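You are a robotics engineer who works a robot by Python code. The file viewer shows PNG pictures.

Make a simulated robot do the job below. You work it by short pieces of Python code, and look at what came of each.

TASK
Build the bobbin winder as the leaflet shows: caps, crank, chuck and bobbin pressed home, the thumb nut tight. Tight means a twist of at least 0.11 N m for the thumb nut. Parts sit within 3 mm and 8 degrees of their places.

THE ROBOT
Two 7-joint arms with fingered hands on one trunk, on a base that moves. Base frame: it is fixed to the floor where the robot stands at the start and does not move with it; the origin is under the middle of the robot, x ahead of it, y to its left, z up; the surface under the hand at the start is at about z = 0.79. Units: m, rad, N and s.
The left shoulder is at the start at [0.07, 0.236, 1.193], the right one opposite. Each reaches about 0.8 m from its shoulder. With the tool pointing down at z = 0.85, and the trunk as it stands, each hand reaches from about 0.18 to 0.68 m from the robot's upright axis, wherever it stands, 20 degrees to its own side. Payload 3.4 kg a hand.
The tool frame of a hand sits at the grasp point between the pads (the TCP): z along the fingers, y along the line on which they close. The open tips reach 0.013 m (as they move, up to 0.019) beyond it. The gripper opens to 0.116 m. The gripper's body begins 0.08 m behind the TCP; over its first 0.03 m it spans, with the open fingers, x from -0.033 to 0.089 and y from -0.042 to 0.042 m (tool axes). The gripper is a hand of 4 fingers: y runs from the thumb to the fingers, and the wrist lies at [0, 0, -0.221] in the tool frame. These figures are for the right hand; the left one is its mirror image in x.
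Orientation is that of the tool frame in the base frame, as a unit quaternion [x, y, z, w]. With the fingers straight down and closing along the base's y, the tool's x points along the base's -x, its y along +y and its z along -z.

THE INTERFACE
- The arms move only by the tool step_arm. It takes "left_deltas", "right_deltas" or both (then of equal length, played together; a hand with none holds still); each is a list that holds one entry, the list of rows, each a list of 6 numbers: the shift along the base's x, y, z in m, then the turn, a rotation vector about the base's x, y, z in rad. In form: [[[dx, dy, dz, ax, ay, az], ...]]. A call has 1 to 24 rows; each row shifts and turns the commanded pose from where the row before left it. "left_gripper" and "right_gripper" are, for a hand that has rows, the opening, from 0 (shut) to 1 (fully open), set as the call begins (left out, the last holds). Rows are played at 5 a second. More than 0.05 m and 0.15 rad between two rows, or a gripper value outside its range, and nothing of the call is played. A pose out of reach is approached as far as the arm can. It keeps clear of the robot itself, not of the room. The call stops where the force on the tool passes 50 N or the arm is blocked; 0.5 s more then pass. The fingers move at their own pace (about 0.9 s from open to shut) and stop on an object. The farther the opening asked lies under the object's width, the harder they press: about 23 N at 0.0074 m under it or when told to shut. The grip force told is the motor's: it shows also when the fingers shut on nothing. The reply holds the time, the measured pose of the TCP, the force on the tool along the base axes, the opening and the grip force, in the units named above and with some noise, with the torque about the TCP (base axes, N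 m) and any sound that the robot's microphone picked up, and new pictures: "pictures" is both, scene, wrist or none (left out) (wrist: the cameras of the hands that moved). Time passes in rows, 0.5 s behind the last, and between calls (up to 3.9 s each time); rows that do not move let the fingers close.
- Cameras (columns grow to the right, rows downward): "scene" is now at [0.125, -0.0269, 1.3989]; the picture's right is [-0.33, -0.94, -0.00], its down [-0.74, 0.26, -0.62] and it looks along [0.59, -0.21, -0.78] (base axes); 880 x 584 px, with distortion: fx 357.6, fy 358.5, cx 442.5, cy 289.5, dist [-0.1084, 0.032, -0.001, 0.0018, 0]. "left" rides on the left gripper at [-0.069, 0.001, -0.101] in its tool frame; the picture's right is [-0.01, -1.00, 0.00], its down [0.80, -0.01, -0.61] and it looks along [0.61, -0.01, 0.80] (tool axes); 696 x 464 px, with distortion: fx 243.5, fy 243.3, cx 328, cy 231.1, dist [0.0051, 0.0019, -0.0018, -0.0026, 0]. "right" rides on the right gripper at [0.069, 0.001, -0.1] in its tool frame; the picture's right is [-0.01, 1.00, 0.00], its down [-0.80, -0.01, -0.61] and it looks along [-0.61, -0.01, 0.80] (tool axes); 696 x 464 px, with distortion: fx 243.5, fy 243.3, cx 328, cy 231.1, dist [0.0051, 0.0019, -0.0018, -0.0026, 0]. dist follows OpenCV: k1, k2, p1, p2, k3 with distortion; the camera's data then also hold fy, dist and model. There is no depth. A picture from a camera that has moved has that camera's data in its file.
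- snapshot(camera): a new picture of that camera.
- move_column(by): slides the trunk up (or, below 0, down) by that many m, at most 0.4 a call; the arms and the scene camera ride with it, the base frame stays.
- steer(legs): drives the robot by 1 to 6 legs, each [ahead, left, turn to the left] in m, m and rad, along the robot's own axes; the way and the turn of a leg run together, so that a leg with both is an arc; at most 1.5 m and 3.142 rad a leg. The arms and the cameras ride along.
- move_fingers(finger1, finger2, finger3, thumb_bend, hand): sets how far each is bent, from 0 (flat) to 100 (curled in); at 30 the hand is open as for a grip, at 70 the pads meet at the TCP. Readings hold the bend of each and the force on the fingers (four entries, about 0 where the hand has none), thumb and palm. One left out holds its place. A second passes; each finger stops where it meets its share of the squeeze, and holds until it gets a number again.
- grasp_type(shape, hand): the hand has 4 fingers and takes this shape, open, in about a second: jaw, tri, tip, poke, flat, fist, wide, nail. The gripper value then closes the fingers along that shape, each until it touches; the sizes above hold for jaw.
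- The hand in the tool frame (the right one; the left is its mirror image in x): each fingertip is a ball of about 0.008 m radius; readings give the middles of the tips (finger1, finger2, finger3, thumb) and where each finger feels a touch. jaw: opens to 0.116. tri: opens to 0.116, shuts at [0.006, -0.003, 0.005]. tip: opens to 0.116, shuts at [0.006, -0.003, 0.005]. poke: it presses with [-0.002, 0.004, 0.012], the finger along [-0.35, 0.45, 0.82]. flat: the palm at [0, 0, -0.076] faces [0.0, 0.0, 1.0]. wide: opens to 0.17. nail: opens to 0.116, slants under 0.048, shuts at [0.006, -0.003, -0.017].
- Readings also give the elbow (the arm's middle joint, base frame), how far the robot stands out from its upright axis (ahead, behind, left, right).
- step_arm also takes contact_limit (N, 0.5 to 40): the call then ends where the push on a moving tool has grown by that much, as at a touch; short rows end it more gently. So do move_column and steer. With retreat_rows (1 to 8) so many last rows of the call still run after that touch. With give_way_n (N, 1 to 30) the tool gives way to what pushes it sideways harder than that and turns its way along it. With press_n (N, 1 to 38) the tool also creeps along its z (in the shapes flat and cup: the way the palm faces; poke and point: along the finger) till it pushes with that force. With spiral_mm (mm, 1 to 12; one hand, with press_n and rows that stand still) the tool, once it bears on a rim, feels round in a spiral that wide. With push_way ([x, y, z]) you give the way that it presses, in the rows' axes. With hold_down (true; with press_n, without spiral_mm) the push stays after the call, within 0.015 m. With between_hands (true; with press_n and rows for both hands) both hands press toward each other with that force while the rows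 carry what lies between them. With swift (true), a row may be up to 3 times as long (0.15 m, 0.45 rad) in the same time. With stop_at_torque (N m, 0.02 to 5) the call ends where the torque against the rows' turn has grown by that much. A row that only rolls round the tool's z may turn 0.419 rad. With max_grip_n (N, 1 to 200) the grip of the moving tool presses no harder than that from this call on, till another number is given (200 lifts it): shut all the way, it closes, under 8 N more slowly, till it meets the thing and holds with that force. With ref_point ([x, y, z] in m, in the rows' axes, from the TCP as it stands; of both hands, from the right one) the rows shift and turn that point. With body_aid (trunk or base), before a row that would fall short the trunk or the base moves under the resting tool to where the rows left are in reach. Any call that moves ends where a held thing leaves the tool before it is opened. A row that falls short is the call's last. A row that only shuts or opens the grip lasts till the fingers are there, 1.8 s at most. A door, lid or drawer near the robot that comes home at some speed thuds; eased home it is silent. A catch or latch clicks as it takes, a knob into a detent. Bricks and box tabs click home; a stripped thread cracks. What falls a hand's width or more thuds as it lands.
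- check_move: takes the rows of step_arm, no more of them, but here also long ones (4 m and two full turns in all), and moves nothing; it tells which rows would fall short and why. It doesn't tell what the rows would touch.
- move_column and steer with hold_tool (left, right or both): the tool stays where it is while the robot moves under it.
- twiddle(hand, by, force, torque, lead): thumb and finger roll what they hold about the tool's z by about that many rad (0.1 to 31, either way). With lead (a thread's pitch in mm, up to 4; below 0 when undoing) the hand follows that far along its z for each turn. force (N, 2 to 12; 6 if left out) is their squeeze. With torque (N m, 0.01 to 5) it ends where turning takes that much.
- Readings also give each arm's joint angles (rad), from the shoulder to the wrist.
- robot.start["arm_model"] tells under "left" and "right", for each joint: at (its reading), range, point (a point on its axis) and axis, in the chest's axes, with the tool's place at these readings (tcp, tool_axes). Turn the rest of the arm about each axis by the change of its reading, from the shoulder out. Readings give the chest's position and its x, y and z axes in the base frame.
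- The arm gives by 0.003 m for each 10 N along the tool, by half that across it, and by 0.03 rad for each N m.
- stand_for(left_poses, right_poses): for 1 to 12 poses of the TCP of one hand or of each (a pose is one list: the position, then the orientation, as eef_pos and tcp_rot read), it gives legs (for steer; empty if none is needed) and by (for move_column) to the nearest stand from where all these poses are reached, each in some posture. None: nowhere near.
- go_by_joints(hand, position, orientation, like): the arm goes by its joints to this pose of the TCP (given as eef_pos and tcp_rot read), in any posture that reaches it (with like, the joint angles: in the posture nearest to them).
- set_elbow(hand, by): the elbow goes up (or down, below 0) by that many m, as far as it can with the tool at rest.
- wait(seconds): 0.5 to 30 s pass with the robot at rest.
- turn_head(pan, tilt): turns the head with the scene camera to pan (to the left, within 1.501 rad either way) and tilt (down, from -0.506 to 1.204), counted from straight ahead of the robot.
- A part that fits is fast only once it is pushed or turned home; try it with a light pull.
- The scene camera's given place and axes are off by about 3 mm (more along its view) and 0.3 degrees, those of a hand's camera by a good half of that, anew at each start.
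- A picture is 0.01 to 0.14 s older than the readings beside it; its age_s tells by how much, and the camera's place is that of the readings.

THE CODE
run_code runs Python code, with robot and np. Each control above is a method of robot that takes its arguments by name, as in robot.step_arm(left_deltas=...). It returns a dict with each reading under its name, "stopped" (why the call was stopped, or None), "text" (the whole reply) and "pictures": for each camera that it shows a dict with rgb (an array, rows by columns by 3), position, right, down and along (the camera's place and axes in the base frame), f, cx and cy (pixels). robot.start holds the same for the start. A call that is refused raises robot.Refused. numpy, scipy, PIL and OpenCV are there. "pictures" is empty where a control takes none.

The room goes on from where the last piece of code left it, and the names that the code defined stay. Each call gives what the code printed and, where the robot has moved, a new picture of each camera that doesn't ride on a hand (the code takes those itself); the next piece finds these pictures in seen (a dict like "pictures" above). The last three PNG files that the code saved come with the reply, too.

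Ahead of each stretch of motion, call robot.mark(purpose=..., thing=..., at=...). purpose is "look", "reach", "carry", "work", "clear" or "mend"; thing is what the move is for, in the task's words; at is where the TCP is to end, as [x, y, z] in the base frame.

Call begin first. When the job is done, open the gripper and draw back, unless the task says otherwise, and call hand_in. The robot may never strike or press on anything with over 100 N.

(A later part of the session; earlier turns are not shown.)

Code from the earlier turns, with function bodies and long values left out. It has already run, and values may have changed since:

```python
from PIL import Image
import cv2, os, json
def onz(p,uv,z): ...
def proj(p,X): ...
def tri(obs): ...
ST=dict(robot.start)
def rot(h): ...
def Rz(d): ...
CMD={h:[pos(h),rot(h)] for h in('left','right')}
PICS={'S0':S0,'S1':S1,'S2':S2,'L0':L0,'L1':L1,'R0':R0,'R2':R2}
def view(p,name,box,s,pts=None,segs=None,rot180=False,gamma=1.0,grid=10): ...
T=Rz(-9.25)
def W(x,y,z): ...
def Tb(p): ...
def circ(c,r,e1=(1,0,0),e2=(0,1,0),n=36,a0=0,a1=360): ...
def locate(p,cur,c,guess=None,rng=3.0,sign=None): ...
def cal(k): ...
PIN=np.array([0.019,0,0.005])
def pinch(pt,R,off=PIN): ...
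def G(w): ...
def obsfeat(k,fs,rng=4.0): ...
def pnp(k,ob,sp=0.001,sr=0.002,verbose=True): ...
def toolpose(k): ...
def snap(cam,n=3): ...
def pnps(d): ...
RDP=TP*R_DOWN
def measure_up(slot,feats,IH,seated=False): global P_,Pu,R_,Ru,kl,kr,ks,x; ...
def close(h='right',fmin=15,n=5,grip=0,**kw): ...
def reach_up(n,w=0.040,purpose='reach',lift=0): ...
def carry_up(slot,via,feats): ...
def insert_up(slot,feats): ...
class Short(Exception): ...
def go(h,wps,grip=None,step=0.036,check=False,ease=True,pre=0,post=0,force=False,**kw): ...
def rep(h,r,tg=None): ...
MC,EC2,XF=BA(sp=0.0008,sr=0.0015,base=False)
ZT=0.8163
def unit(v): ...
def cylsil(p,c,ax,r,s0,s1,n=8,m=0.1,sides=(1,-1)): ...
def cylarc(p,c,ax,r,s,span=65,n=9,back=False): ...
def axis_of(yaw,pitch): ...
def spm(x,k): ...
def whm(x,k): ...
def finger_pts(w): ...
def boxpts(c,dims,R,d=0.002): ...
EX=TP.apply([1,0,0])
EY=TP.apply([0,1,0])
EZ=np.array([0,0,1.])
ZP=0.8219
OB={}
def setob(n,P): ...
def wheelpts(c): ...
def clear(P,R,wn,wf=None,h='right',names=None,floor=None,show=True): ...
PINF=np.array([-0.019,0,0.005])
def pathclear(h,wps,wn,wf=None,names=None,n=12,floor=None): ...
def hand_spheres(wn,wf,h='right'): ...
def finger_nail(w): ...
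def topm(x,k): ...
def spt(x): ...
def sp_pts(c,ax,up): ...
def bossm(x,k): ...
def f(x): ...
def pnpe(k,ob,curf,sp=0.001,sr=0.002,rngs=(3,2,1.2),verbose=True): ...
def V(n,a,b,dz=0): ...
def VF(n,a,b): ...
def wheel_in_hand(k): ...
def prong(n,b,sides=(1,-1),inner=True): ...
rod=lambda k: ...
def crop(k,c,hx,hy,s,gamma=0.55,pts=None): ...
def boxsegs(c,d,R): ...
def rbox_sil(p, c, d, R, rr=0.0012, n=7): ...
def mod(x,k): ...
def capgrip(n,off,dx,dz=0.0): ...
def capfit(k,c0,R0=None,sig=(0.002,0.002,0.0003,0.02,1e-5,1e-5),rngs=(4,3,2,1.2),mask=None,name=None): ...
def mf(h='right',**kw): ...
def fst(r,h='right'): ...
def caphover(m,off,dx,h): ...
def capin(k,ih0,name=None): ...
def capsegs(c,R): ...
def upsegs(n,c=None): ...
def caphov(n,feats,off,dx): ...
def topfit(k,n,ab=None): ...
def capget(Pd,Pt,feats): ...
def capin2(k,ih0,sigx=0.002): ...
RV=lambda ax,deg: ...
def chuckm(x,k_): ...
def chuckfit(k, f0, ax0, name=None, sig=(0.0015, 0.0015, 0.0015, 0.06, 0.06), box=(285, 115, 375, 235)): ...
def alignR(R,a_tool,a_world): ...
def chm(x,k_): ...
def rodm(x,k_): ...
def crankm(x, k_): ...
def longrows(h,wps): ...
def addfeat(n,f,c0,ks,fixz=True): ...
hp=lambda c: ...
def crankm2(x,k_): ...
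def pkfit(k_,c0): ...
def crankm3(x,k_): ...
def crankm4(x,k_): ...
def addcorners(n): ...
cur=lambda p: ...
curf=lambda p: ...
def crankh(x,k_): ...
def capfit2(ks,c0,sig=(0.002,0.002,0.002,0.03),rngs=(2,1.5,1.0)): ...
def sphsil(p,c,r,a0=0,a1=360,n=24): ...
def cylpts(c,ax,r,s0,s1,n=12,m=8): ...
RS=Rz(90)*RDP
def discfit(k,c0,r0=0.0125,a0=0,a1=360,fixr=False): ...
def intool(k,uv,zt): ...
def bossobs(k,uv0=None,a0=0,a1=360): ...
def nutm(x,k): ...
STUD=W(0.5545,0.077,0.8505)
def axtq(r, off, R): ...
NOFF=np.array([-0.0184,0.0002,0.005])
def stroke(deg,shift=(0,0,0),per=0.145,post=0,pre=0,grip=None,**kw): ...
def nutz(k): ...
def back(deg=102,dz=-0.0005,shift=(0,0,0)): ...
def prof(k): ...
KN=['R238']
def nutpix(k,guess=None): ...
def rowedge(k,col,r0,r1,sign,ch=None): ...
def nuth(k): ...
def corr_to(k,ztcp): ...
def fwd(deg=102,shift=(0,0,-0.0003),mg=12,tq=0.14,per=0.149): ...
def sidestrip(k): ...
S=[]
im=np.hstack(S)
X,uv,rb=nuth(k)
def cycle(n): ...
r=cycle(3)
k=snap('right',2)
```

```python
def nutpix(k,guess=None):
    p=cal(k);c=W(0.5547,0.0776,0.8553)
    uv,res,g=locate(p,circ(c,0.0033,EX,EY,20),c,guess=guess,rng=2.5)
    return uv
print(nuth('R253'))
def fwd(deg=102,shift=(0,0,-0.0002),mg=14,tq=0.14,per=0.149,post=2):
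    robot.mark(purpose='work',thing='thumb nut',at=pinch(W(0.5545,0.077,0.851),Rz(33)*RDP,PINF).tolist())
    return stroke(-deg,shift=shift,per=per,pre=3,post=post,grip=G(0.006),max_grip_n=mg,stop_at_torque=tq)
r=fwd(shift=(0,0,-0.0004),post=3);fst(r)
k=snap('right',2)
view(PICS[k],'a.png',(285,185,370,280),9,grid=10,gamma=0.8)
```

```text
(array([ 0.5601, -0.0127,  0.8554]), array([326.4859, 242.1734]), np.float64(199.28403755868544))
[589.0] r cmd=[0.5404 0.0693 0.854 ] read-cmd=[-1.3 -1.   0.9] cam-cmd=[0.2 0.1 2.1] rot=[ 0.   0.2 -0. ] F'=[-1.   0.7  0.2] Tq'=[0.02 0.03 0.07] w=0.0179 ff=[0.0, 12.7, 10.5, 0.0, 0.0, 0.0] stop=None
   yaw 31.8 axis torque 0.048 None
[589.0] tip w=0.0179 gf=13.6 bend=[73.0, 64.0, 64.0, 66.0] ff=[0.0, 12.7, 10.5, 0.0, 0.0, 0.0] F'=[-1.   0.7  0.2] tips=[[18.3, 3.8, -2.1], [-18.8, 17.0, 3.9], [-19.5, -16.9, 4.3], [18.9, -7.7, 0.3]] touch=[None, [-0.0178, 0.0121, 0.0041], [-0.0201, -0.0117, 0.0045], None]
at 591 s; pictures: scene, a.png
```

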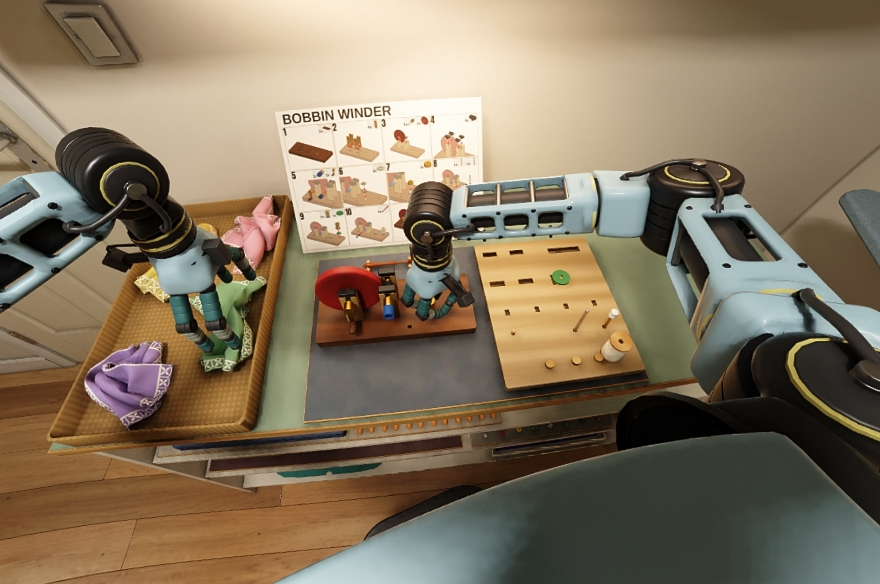

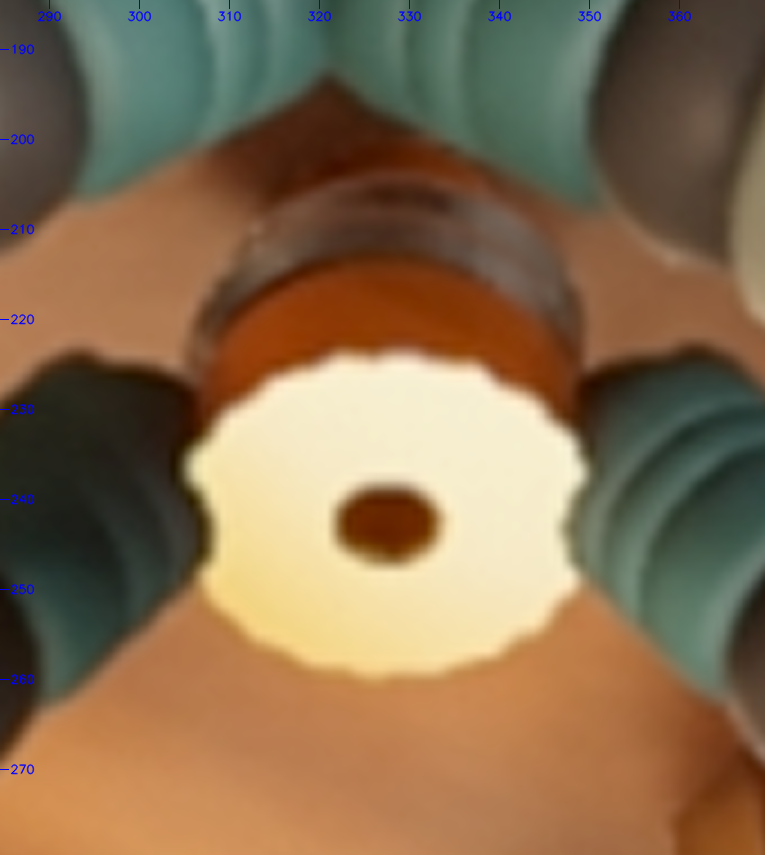

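```python
r=back(dz=-0.0003)
k=snap('right',3);KN.append(k);X,uv,rb=nuth(k);print(k,Tb(X).round(4),uv.round(2),round(uv[1]-rb,2),'corr',Tb(corr_to(k,X[2]-0.0003)).round(4))
r=fwd(mg=22,tq=0.15,per=0.1,post=1);fst(r)
k=snap('right',2)
view(PICS[k],'a.png',(285,185,370,280),9,grid=10,gamma=0.8)
```

```text
[595.3] r cmd=[0.5688 0.0662 0.8537] read-cmd=[-2.1 -0.7  1.2] cam-cmd=[-0.5 -2.6  2.4] rot=[-0.3 -0.  -0.1] F'=[ 0.  -0.3  0.6] Tq'=[0.   0.   0.02] w=0.0331 ff=[0.0, 0.1, 0.0, 0.1, 0.0, 0.1] stop=None
   yaw 133.7 axis torque 0.017 None
R256 [0.5548 0.0776 0.8554] [325.17 241.99] 42.81 corr [ 0.0006  0.0008 -0.0012]
[604.8] r cmd=[0.5404 0.0693 0.8535] read-cmd=[-1.6 -1.1  1.7] cam-cmd=[-1.3 -0.8  1.8] rot=[-0.   0.3  0.3] F'=[ 2.4  1.6 -1. ] Tq'=[-0.01  0.03  0.  ] w=0.0106 ff=[0.1, 14.2, 13.6, 0.1, 0.0, 0.0] stop=None
   yaw 32.1 axis torque -0.001 None
[604.8] tip w=0.0106 gf=14.3 bend=[72.0, 64.0, 63.0, 78.0] ff=[0.1, 14.2, 13.6, 0.1, 0.0, 0.0] F'=[ 2.4  1.6 -1. ] tips=[[19.6, 5.9, 0.9], [-19.1, 16.0, 5.3], [-18.7, -18.7, 5.1], [18.5, -4.4, 1.6]] touch=[None, [-0.0171, 0.0111, 0.0047], [-0.0201, -0.0127, 0.0048], None]
at 605 s; pictures: scene, a.png
```

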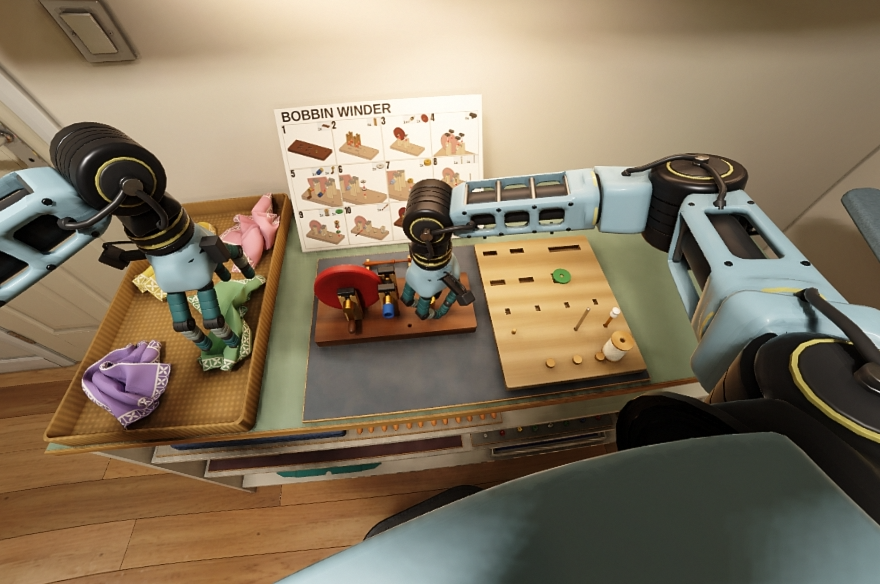

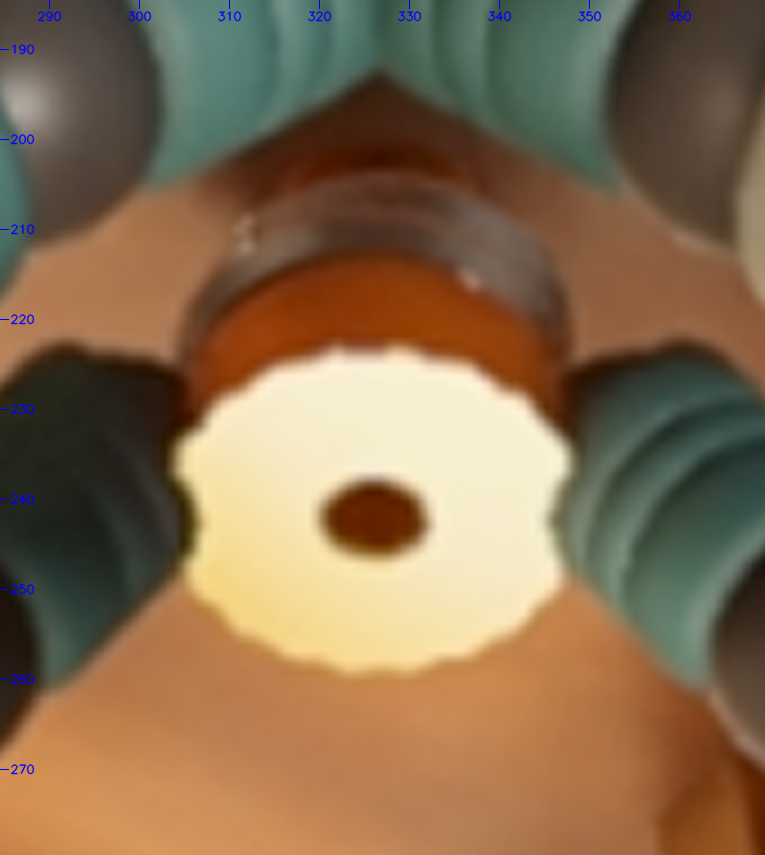

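```python
AX=W(0.5547,0.0776,0);ZN=[0.8552]
def nutpix(k,guess=None):
    p=cal(k);c=AX+[0,0,ZN[-1]]
    uv,res,g=locate(p,circ(c,0.0033,EX,EY,20),c,guess=guess,rng=2.5)
    return uv
def fwd(deg=102,shift=(0,0,-0.0002),mg=16,tq=0.15,per=0.149,post=1):
    robot.mark(purpose='work',thing='thumb nut',at=pinch(W(0.5545,0.077,0.850),Rz(33)*RDP,PINF).tolist())
    return stroke(-deg,shift=shift,per=per,pre=3,post=post,grip=G(0.011),max_grip_n=mg,stop_at_torque=tq)
def cycle(n,sh=np.zeros(3)):
    for i in range(n):
        r=back(dz=0,shift=sh)
        k=snap('right',2);KN.append(k);X,uv,rb=nuth(k);ZN.append(X[2]);d=corr_to(k,X[2]-0.0003)
        print(k,Tb(X).round(4),uv.round(2),round(uv[1]-rb,2),'corr',Tb(d).round(4))
        r=fwd()
        if r['stopped']: return r
        Fl=np.array(r['right_ft_force'])*[1,1,0]
        sh=0.25*d*[1,1,2]+Fl*0.00006
cycle(5,T.apply([0.0003,0.0004,-0.0005]))
```

```text
[608.7] r cmd=[0.5691 0.0666 0.853 ] read-cmd=[-2.1 -2.1  1.4] cam-cmd=[-0.6 -2.8  3.5] rot=[-0.4  0.1  0. ] F'=[ 0.1 -0.1 -0.8] Tq'=[-0.01  0.01  0.  ] w=0.0321 ff=[0.0, 0.0, 0.1, 0.0, 0.1, 0.0] stop=None
   yaw 134.0 axis torque 0.0 None
R258 [0.5545 0.0778 0.8556] [327.43 242.82] 42.87 corr [-0.0001  0.0003 -0.0013]
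[613.2] r cmd=[0.5407 0.0697 0.8528] read-cmd=[-1.2 -1.6  1.9] cam-cmd=[-1.3 -2.6  4. ] rot=[0.  0.2 0.2] F'=[1.9 0.  0.5] Tq'=[ 0.01 -0.03  0.01] w=0.011 ff=[0.1, 12.5, 13.2, 0.0, 0.1, 0.0] stop=None
   yaw 32.1 axis torque 0.029 None
[617.0] r cmd=[0.5692 0.0667 0.8521] read-cmd=[-2.  -1.1  3.6] cam-cmd=[-1.9 -1.5  2.9] rot=[-0.2  0.2  0.2] F'=[-0.4 -0.2 -0.4] Tq'=[-0.03 -0.01 -0.03] w=0.0318 ff=[0.0, 0.1, 0.1, 0.0, 0.0, 0.0] stop=None
   yaw 134.1 axis torque -0.037 None
R259 [0.555  0.0774 0.8548] [326.95 241.68] 42.69 corr [ 0.0007 -0.0003 -0.0005]
[625.4] r cmd=[0.5408 0.0698 0.8519] read-cmd=[-1.9 -2.   3. ] cam-cmd=[-1.9 -2.1  2.2] rot=[0.1 0.2 0.1] F'=[ 1.8  1.7 -1.2] Tq'=[-0.03 -0.02  0.11] w=0.0162 ff=[0.0, 14.7, 14.5, 0.0, 0.1, 0.0] stop=None
   yaw 32.0 axis torque 0.102 None
[629.3] r cmd=[0.5695 0.0667 0.8517] read-cmd=[-1.9 -1.7  2.6] cam-cmd=[-2.1 -1.1  3.2] rot=[-0.4  0.2  0. ] F'=[ 0.1 -0.1 -1. ] Tq'=[0.01 0.01 0.01] w=0.0312 ff=[0.0, 0.0, 0.0, 0.0, 0.0, 0.1] stop=None
   yaw 133.8 axis torque 0.01 None
R260 [0.5547 0.0777 0.8551] [326.82 243.04] 42.99 corr [ 0.0007 -0.0001 -0.    ]
[636.6] r cmd=[0.541  0.0699 0.8515] read-cmd=[15.7 -9.6  2.8] cam-cmd=[17.1 -8.3  2.6] rot=[-0.2  0.3 65. ] F'=[-0.2  0.4  0.3] Tq'=[-0.04 -0.03  0.09] w=0.0154 ff=[0.0, 12.8, 13.0, 0.0, 0.1, 0.0] stop=stopped in row 8 (right hand): the torque grew by the amount asked; th
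   yaw 96.7 axis torque 0.088 stopped in row 8 (right hand): the torque grew by the amount asked; the commanded pose is now the measured one
at 637 s; pictures: scene
```

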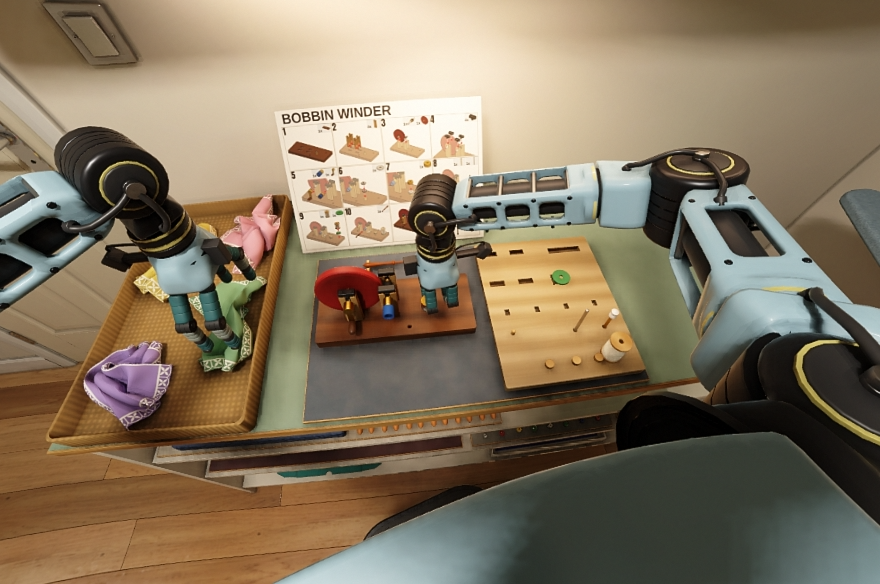

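```python
ka=snap('right',1)
robot.mark(purpose='work',thing='thumb nut',at=pinch(W(0.5545,0.077,0.850),Rz(76)*RDP,PINF).tolist())
r=stroke(-20,per=0.06,pre=2,post=0,grip=0,max_grip_n=21,stop_at_torque=0.15);fst(r)
print(r['right_torque'],r['right_ft_force'],[l for l in r['text'].split('\n') if 'heard' in l])
kb=snap('right',1)
Image.fromarray(np.hstack([view(PICS[q],None,(298,190,358,270),10,grid=10,gamma=0.8) for q in(ka,kb)])).save('a.png')
```

```text
[643.5] r cmd=[0.5511 0.0612 0.8542] read-cmd=[ 0.3 -1.  -0.3] cam-cmd=[0.3 0.3 0.5] rot=[-0.2  0.   0.7] F'=[ 0.9  0.6 -0.3] Tq'=[-0.05 -0.01  0.27] w=0.0153 ff=[0.0, 20.6, 21.3, 0.1, 0.0, 0.0] stop=None
   yaw 77.5 axis torque 0.285 None
[643.5] tip w=0.0153 gf=20.9 bend=[74.0, 64.0, 64.0, 66.0] ff=[0.0, 20.6, 21.3, 0.1, 0.0, 0.0] F'=[ 0.9  0.6 -0.3] tips=[[19.0, 3.1, -1.3], [-18.5, 15.9, 4.6], [-19.0, -16.0, 4.5], [18.4, -7.8, 0.5]] touch=[None, [-0.0188, 0.0121, 0.0052], [-0.0182, -0.0116, 0.0047], None]
[-0.05, 0.0, 0.27] [1.0, 0.4, -0.3] []
at 645 s; pictures: scene, a.png
```

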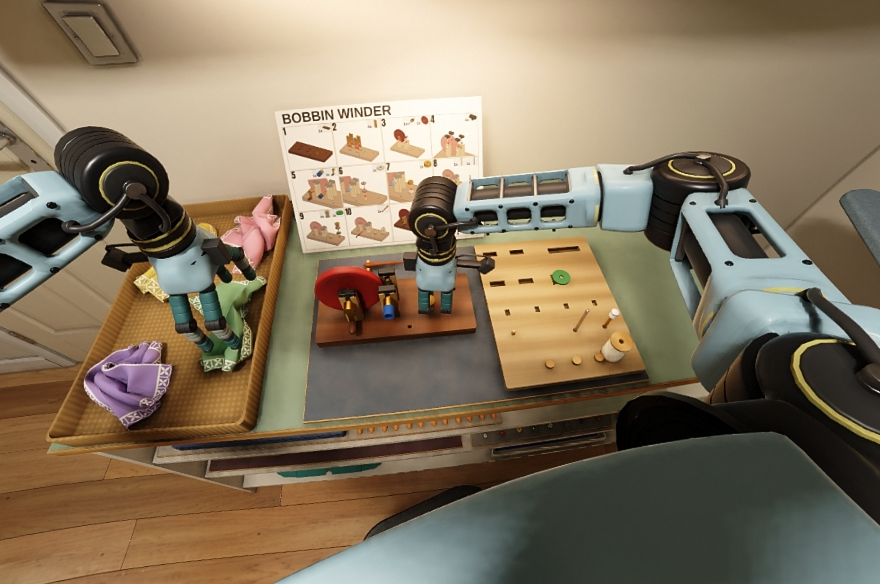

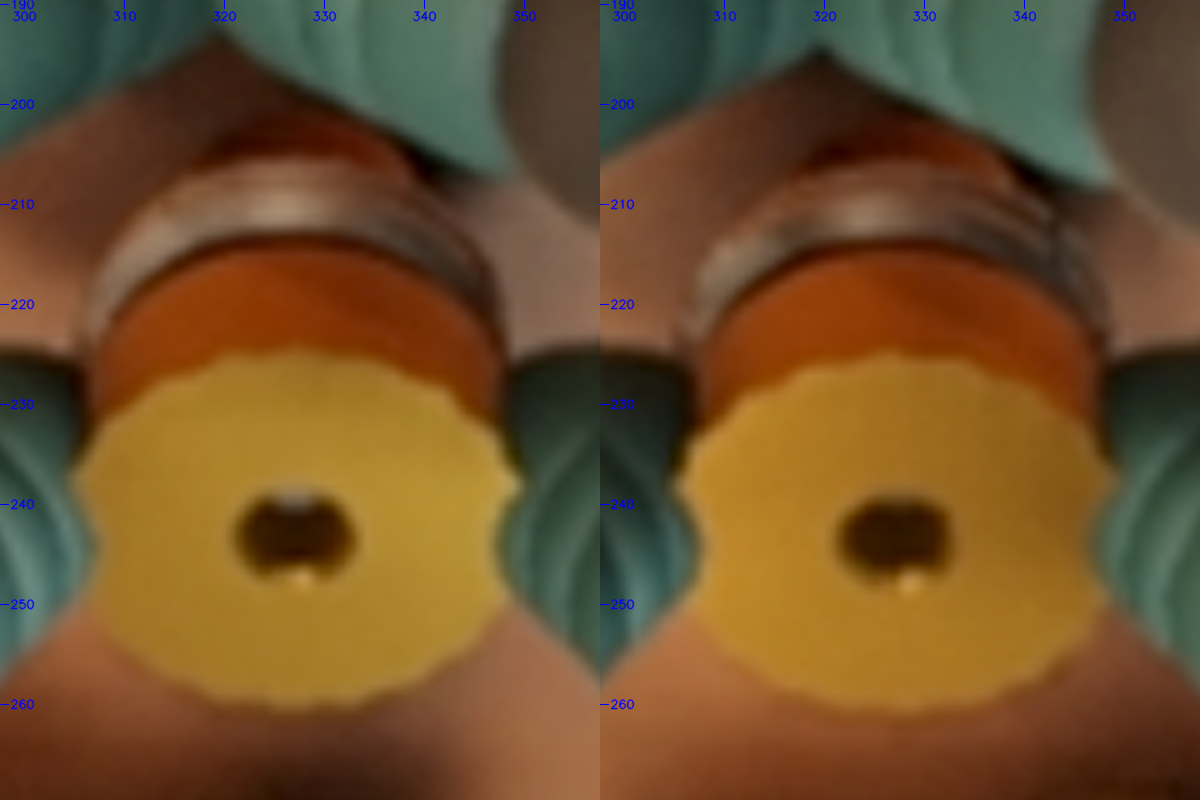

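```python
setob('nut',cylpts(W(0.5547,0.0776,0.842),EZ,0.0125,0,0.0132,24,4))
for n in['gpin','pin','spool','felt']:
    Dt=np.array([Tb(d) for d in OB[n].data]);print(n,Dt.min(0).round(4),Dt.max(0).round(4))
c0,Rc=CMD['right']
GP=W(0.4815,-0.2545,0.88)
hv=pinch(GP+[0,0,0.022],RS,PINF)
wps=[(c0+[0,0,0.008],Rc,0.004),(c0+T.apply([-0.003,-0.012,0.04]),Rc),(W(0.50,-0.17,0.925),RS),(hv+[0,0,0.012],RS),(hv,RS,0.012)]
print(pathclear('right',wps[1:],0.033))
robot.mark(purpose='clear',thing='thumb nut',at=wps[1][0].tolist())
r=go('right',wps[:2],grip=G(0.033),pre=2,ease=False,max_grip_n=200)
robot.mark(purpose='reach',thing='guide pin',at=pinch(GP-[0,0,0.006],RS,PINF).tolist())
r=go('right',wps[2:],post=1)
k=snap('right');ks=snap('scene');print(k,ks)
view(PICS[k],'a.png',(0,0,696,464),1.6,grid=50,gamma=1.0)
c=proj(PICS[ks],STUD)[0]
view(PICS[ks],'b.png',(300,240,490,350),5,grid=20,gamma=0.9)
```

```text
gpin [ 0.4725 -0.2635  0.8163] [ 0.4905 -0.2455  0.885 ]
pin [ 0.4782 -0.1974  0.8163] [ 0.484  -0.1915  0.886 ]
spool [ 0.4048 -0.2631  0.8163] [ 0.4427 -0.2251  0.868 ]
felt [ 0.5845 -0.2221  0.8163] [ 0.6215 -0.1851  0.8203]
{'stud': 13.8, 'disc1': 8.5, 'disc2': 6.1, 'nut': 4.1}
[648.0] r cmd=[0.5481 0.0492 0.8942] read-cmd=[-1.1 -1.9  0.6] cam-cmd=[ 1.1 -1.8  0.9] rot=[-0.1  0.   0.2] F'=[ 0.1 -0.1 -0.5] Tq'=[ 0.03  0.   -0.02] w=0.0328 ff=[0.1, 0.0, 0.0, 0.0, 0.0, 0.1] stop=None
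[651.6] r cmd=[ 0.4816 -0.2735  0.907 ] read-cmd=[-1.4  1.2 -1.1] cam-cmd=[-0.8  2.4 -0.5] rot=[ 0.1 -0.1 -0.2] F'=[1.3 0.2 0.5] Tq'=[ 0.01  0.   -0.01] w=0.0328 ff=[0.1, 0.1, 0.0, 0.0, 0.0, 0.1] stop=None
R263 S264
at 652 s; pictures: scene, a.png, b.png
```

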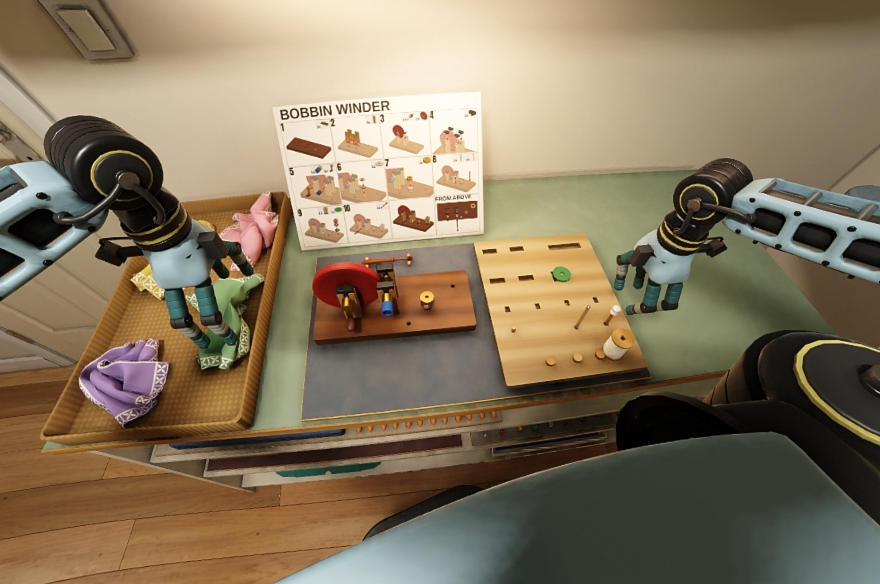

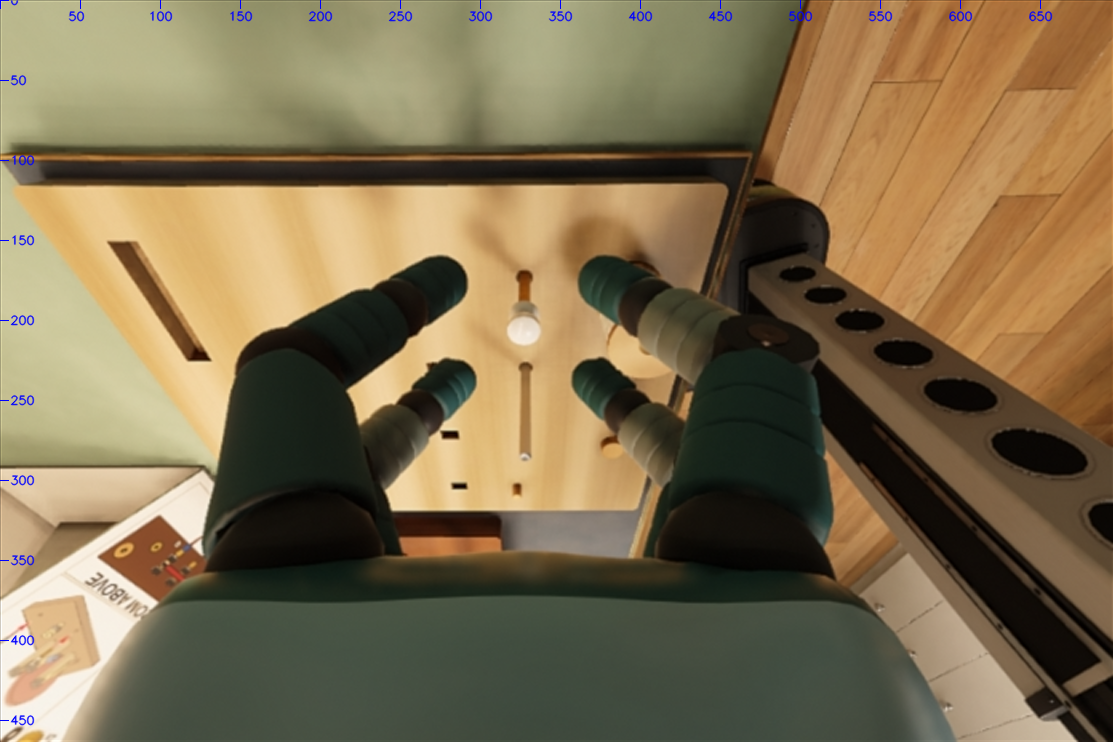

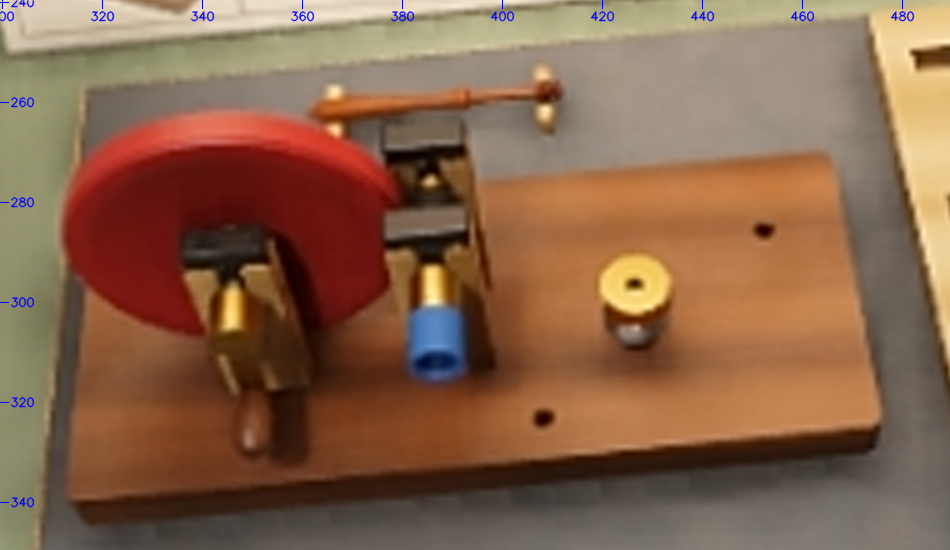

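```python
k='R263'
pnp(k,obsfeat(k,['pk1','pk2'],rng=4),sp=0.0015,sr=0.002);p=cal(k)
o=obsfeat(ks,['pk1','pk2','pk3','tNL','tNR','hS','hG'],rng=3);pnp(ks,o,sp=0.003,sr=0.005);ps=cal(ks)
a=view(p,None,(305,160,350,295),7,grid=10,gamma=1.3)
b=view(ps,None,(565,290,645,370),945/80,grid=10,gamma=1.2)
Image.fromarray(np.hstack([a,b[:945]])).save('a.png')
```

```text
R263 pnp shift T-frame mm [-0.49  0.19  0.23] deg [0.01 0.01 0.02] {'pk1': [0.1, 0.1], 'pk2': [-0.0, -0.0]}
S264 pnp shift T-frame mm [-0.16 -0.74 -0.74] deg [-0.08 -0.02  0.13] {'pk1': [0.0, 0.0], 'pk2': [-0.0, -0.1], 'pk3': [0.0, 0.2], 'tNL': [-0.1, -0.1], 'tNR': [-0.1, -0.1], 'hS': [0.0, -0.2], 'hG': [0.2, 0.2]}
at 652 s; pictures: a.png
```

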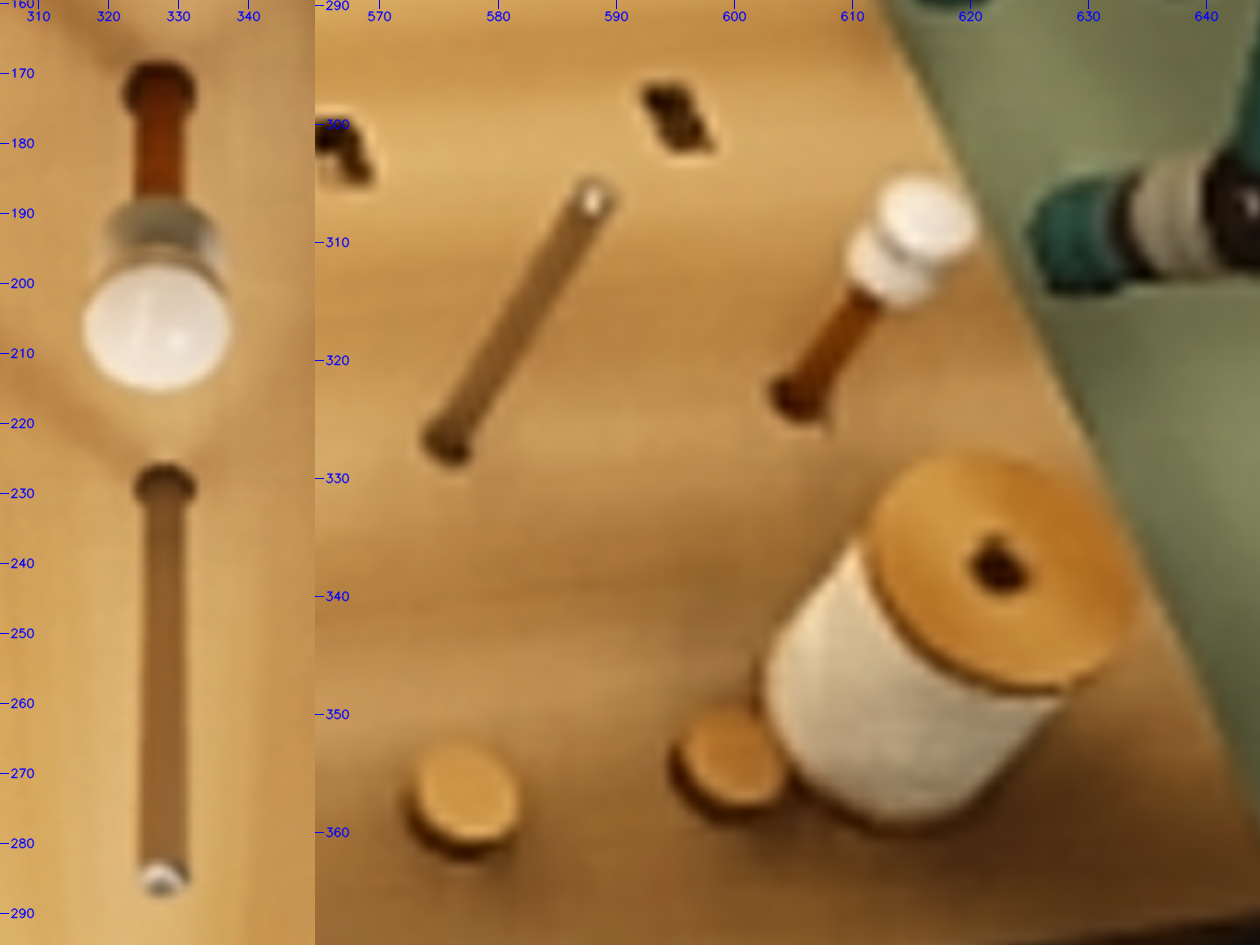

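```python
for n,a,b in[('gtop',(327.1,206.5),(616.3,308)),('ghole',(327.4,172.5),(605.3,323)),('ptop',(327.6,286),(588,306.3)),('phole',(328.2,229),(575.6,326.7))]:
    X,res=tri([(p,a),(ps,b)]);print(n,Tb(X).round(4),res,'on tray' ,Tb(onz(p,a,ZT)).round(4) if 'hole' in n else '')
    if n=='gtop': GT=X
d=np.linalg.norm(GT-p['position']);print('head dia',21/243.5*d*1000, 'shaft',7.2/243.5*np.linalg.norm(W(0.4815,-0.2545,0.83)-p['position'])*1000)
A=GT*[1,1,0]
view(p,'a.png',(305,160,350,220),14,grid=10,gamma=1.3,segs=[circ(A+[0,0,z],r)[0] for z,r in[(GT[2],0.0075),(GT[2]-0.015,0.007),(ZT,0.003)]])
X=onz(ps,(622.4,337.4),0.868);print('spool top',Tb(X))
names=['mNR','mFR','cap1','cap4','chuck','spin','wheel','nut','disc1','disc2']
for nm,off in(('near',PIN),('far',PINF)):
    print(nm,[(yaw,min(list(clear(pinch(W(0.5215,0.1155,GT[2]+0.0056-0.006),Rz(yaw)*RDP,off),Rz(yaw)*RDP,0.024,0.024,names=names).values())+[15])) for yaw in range(0,181,10)])
```

```text
gtop [ 0.4806 -0.2538  0.8704] [array([ 0., -0.]), array([-0., -0.])] on tray 
ghole [ 0.4809 -0.2542  0.8172] [array([-0.1,  0.1]), array([0., 0.])] on tray [ 0.4808 -0.2538  0.8163]
ptop [ 0.4804 -0.1937  0.8874] [array([ 0.2, -0.1]), array([-0. , -0.1])] on tray 
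phole [ 0.4806 -0.1944  0.8164] [array([-0.1,  0.1]), array([0. , 0.1])] on tray [ 0.4805 -0.1944  0.8163]
head dia 14.040216821596248 shaft 5.85530810117264
spool top [ 0.424  -0.2428  0.868 ]
near [(0, -9.0), (10, -9.4), (20, -8.3), (30, -8.3), (40, -5.5), (50, -2.9), (60, -6.0), (70, -8.4), (80, -9.2), (90, -8.8), (100, -9.5), (110, -7.2), (120, -9.5), (130, -9.9), (140, -10.1), (150, -10.0), (160, -7.8), (170, -9.0), (180, -9.0)]
far [(0, -9.0), (10, -8.4), (20, -7.5), (30, -8.3), (40, -5.5), (50, -0.7), (60, 4.0), (70, 8.7), (80, 8.7), (90, 6.8), (100, 0.3), (110, -6.2), (120, -9.5), (130, -9.9), (140, -10.1), (150, -10.0), (160, -7.8), (170, -9.6), (180, -9.0)]
at 652 s; pictures: a.png
```

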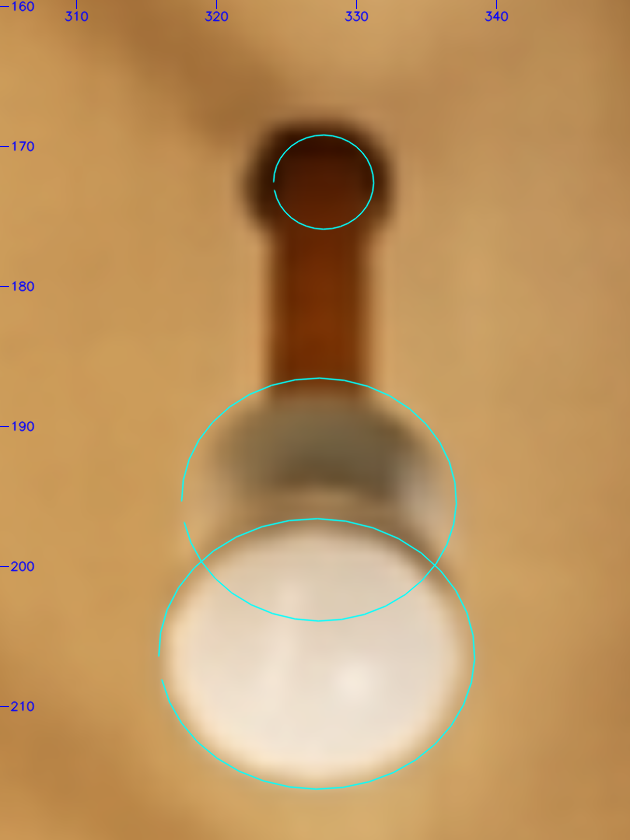

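```python
P,R=toolpose('R263');c0,Rc=CMD['right']
GG=W(0.4807,-0.2539,0.8632)
d=GG-(P+R.apply(PINF));print(Tb(d))
r=go('right',[(c0+d+[0,0,0.012],Rc,0.014),(c0+d,Rc,0.006)],grip=G(0.026),ease=False,post=1)
k=snap('right');print(k)
pnp(k,obsfeat(k,['pk1','pk2'],rng=4),sp=0.0015,sr=0.002);p=cal(k);P,R=toolpose(k);print(Tb(P+R.apply(PINF)));fst(r)
view(p,'a.png',(270,160,390,290),8,grid=10,gamma=1.2,pts=[P+R.apply(t) for t in ST['right_fingertips']]+[GG,GT])
```

```text
[ 0.0005 -0.002  -0.0386]
[653.0] r cmd=[ 0.482  -0.2755  0.8684] read-cmd=[ 0.4 -0.4 -0. ] cam-cmd=[ 0.6 -0.3  0.3] rot=[ 0.  -0.1 -0.2] F'=[-0.4 -0.5  0.2] Tq'=[-0.02  0.01  0.01] w=0.0255 ff=[0.0, 0.1, 0.0, 0.1, 0.0, 0.0] stop=None
R265
R265 pnp shift T-frame mm [-0.92  0.55  0.72] deg [0.03 0.01 0.04] {'pk1': [0.2, 0.1], 'pk2': [-0.1, -0.0]}
[ 0.4816 -0.2561  0.8645]
[653.0] tip w=0.0255 gf=0.1 bend=[61.0, 61.0, 61.0, 61.0] ff=[0.0, 0.1, 0.0, 0.1, 0.0, 0.0] F'=[-0.4 -0.5  0.2] tips=[[19.3, 21.0, 5.4], [-19.1, 20.4, 3.8], [-19.0, -21.0, 3.9], [18.7, -20.2, 4.1]] touch=None
at 653 s; pictures: scene, a.png
```

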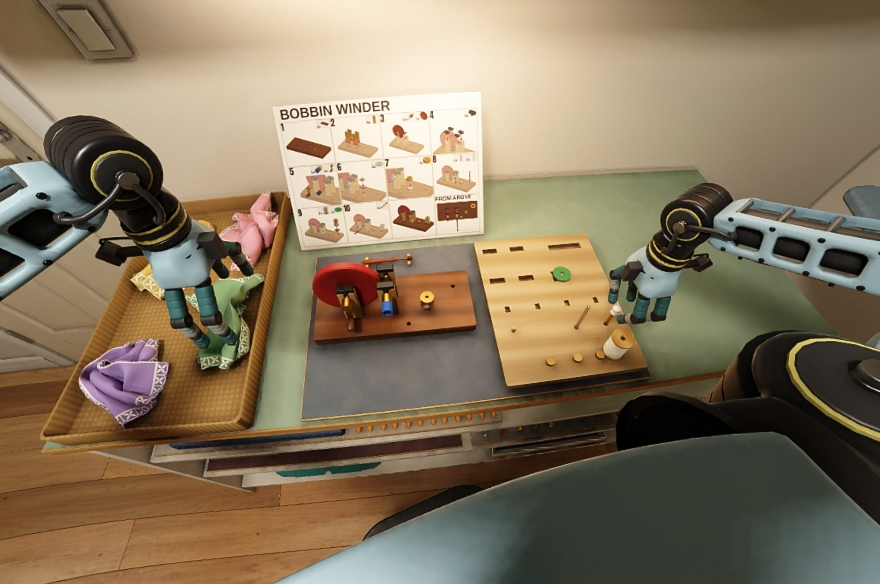

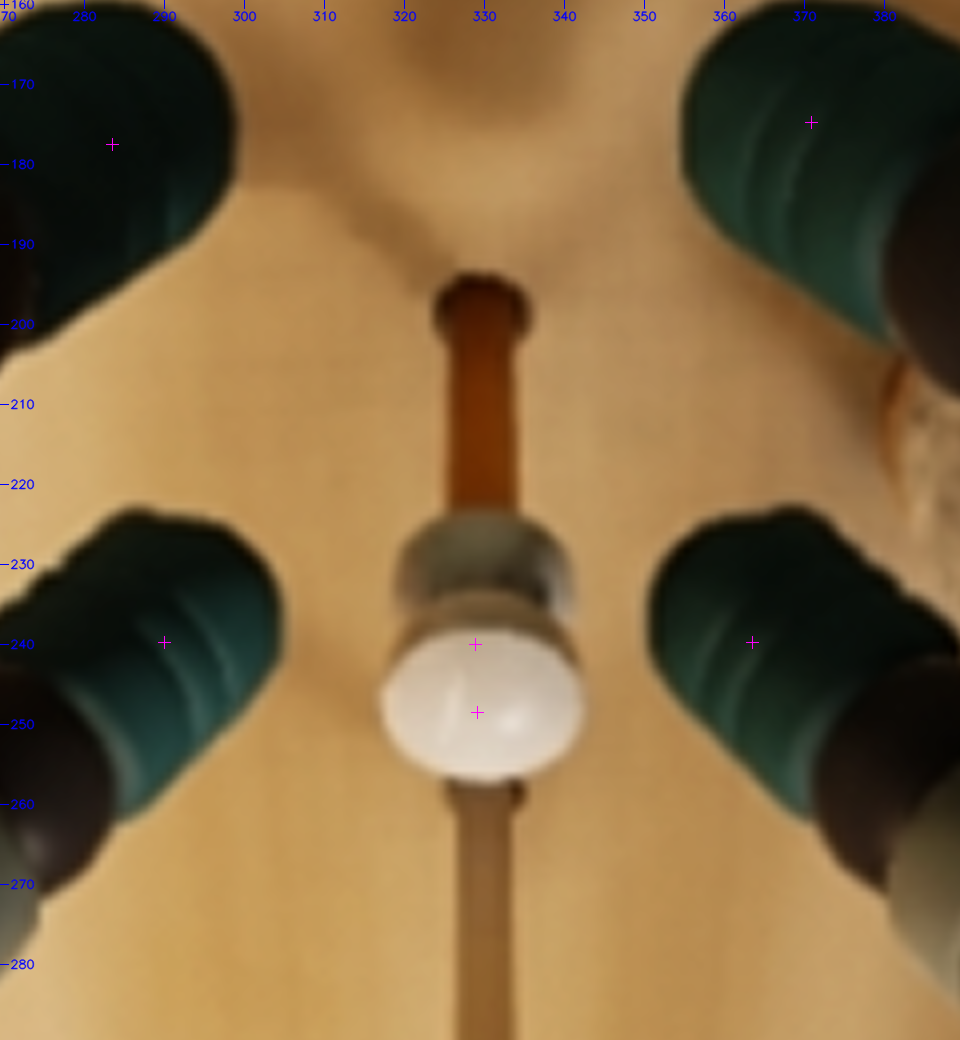

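```python
XF['gh']=W(0.4808,-0.2539,ZT);XF['ph']=W(0.4805,-0.1944,ZT)
o=obsfeat(k,['pk1','pk2'],rng=3);o['gh']=np.array([329.7,198.6]);o['ph']=np.array([330.2,258.3])
XF['gt']=GT;o['gt']=np.array([329.8,247.6])
pnp(k,o,sp=0.0015,sr=0.002);p=cal(k);P,R=toolpose(k);print(Tb(P+R.apply(PINF)),Tb(GG))
```

```text
R265 pnp shift T-frame mm [-0.47  1.51  0.36] deg [-0.02 -0.01  0.07] {'pk1': [0.3, 0.1], 'pk2': [0.1, -0.1], 'gh': [-0.2, -0.1], 'ph': [-0.2, -0.2], 'gt': [0.1, 0.2]}
[ 0.482  -0.2553  0.864 ] [ 0.4807 -0.2539  0.8632]
at 653 s; pictures: none, as the robot has not moved
```

```python
c0,Rc=CMD['right']
d=GG-(P+R.apply(PINF+[0,0,-0.0005]));print(Tb(d))
r=go('right',[(c0+d,Rc,0.002)],ease=False)
r=go('right',[],pre=4,grip=0,max_grip_n=9);fst(r)
ka=snap('right',1)
ff=r['right_finger forces']
if min(ff[1],ff[2])>4:
    c0,Rc=CMD['right']
    robot.mark(purpose='carry',thing='guide pin',at=pinch(W(0.5215,0.1155,0.869),Rz(76)*RDP,PINF).tolist())
    r=go('right',[(c0+[0,0,0.014],Rc,0.005),(c0+[0,0,0.036],Rc,0.012)],ease=False);fst(r)
k=snap('right',2);ks=snap('scene',2);print(ka,k,ks)
Image.fromarray(np.hstack([view(PICS[q],None,(290,160,370,280),8,grid=10,gamma=1.1) for q in(ka,k)])).save('a.png')
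view(PICS[ks],'b.png',(585,270,655,340),12,grid=10,gamma=1.0)
```

```text
[-0.0013  0.0014 -0.0013]
[653.5] r cmd=[ 0.4807 -0.2741  0.8671] read-cmd=[-0.4 -0.5  0.4] cam-cmd=[ 1.5 -0.7  0. ] rot=[ 0.1 -0.1 -0.3] F'=[0.1 0.4 0.2] Tq'=[ 0.   -0.03 -0.02] w=0.0255 ff=[0.0, 0.0, 0.0, 0.0, 0.0, 0.0] stop=None
[655.5] r cmd=[ 0.4807 -0.2741  0.8671] read-cmd=[-2.1 -1.  -0.7] cam-cmd=[ 0.6  0.  -0.5] rot=[ 0.1 -0.1 -0.2] F'=[-0.2  0.4 -0.4] Tq'=[ 0.01 -0.01 -0.02] w=0.0001 ff=[0.0, 8.1, 8.2, 0.0, 0.0, 0.1] stop=None
[655.5] tip w=0.0001 gf=9.1 bend=[71.0, 68.0, 68.0, 70.0] ff=[0.0, 8.1, 8.2, 0.0, 0.0, 0.1] F'=[-0.2  0.4 -0.4] tips=[[19.8, 6.4, 4.4], [-19.8, 11.9, 3.6], [-18.5, -12.5, 4.2], [18.8, -3.7, 4.3]] touch=[None, [-0.0196, 0.0071, 0.0037], [-0.0196, -0.0066, 0.0056], None]
[657.0] r cmd=[ 0.4807 -0.2741  0.9031] read-cmd=[ 0.8 -1.3 -1.2] cam-cmd=[ 1.2 -1.3  0.5] rot=[ 0.  -0.3 -0.1] F'=[-0.  -0.5 -1. ] Tq'=[0.02 0.02 0.01] w=0.0001 ff=[0.0, 8.6, 8.5, 0.1, 0.0, 0.0] stop=None
[657.0] tip w=0.0001 gf=9.4 bend=[71.0, 68.0, 68.0, 70.0] ff=[0.0, 8.6, 8.5, 0.1, 0.0, 0.0] F'=[-0.  -0.5 -1. ] tips=[[19.8, 6.4, 4.4], [-19.8, 11.9, 3.6], [-18.5, -12.5, 4.2], [18.8, -3.7, 4.3]] touch=[None, [-0.0204, 0.0067, 0.0037], [-0.02, -0.0066, 0.0041], None]
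R266 R267 S268
at 657 s; pictures: scene, a.png, b.png
```

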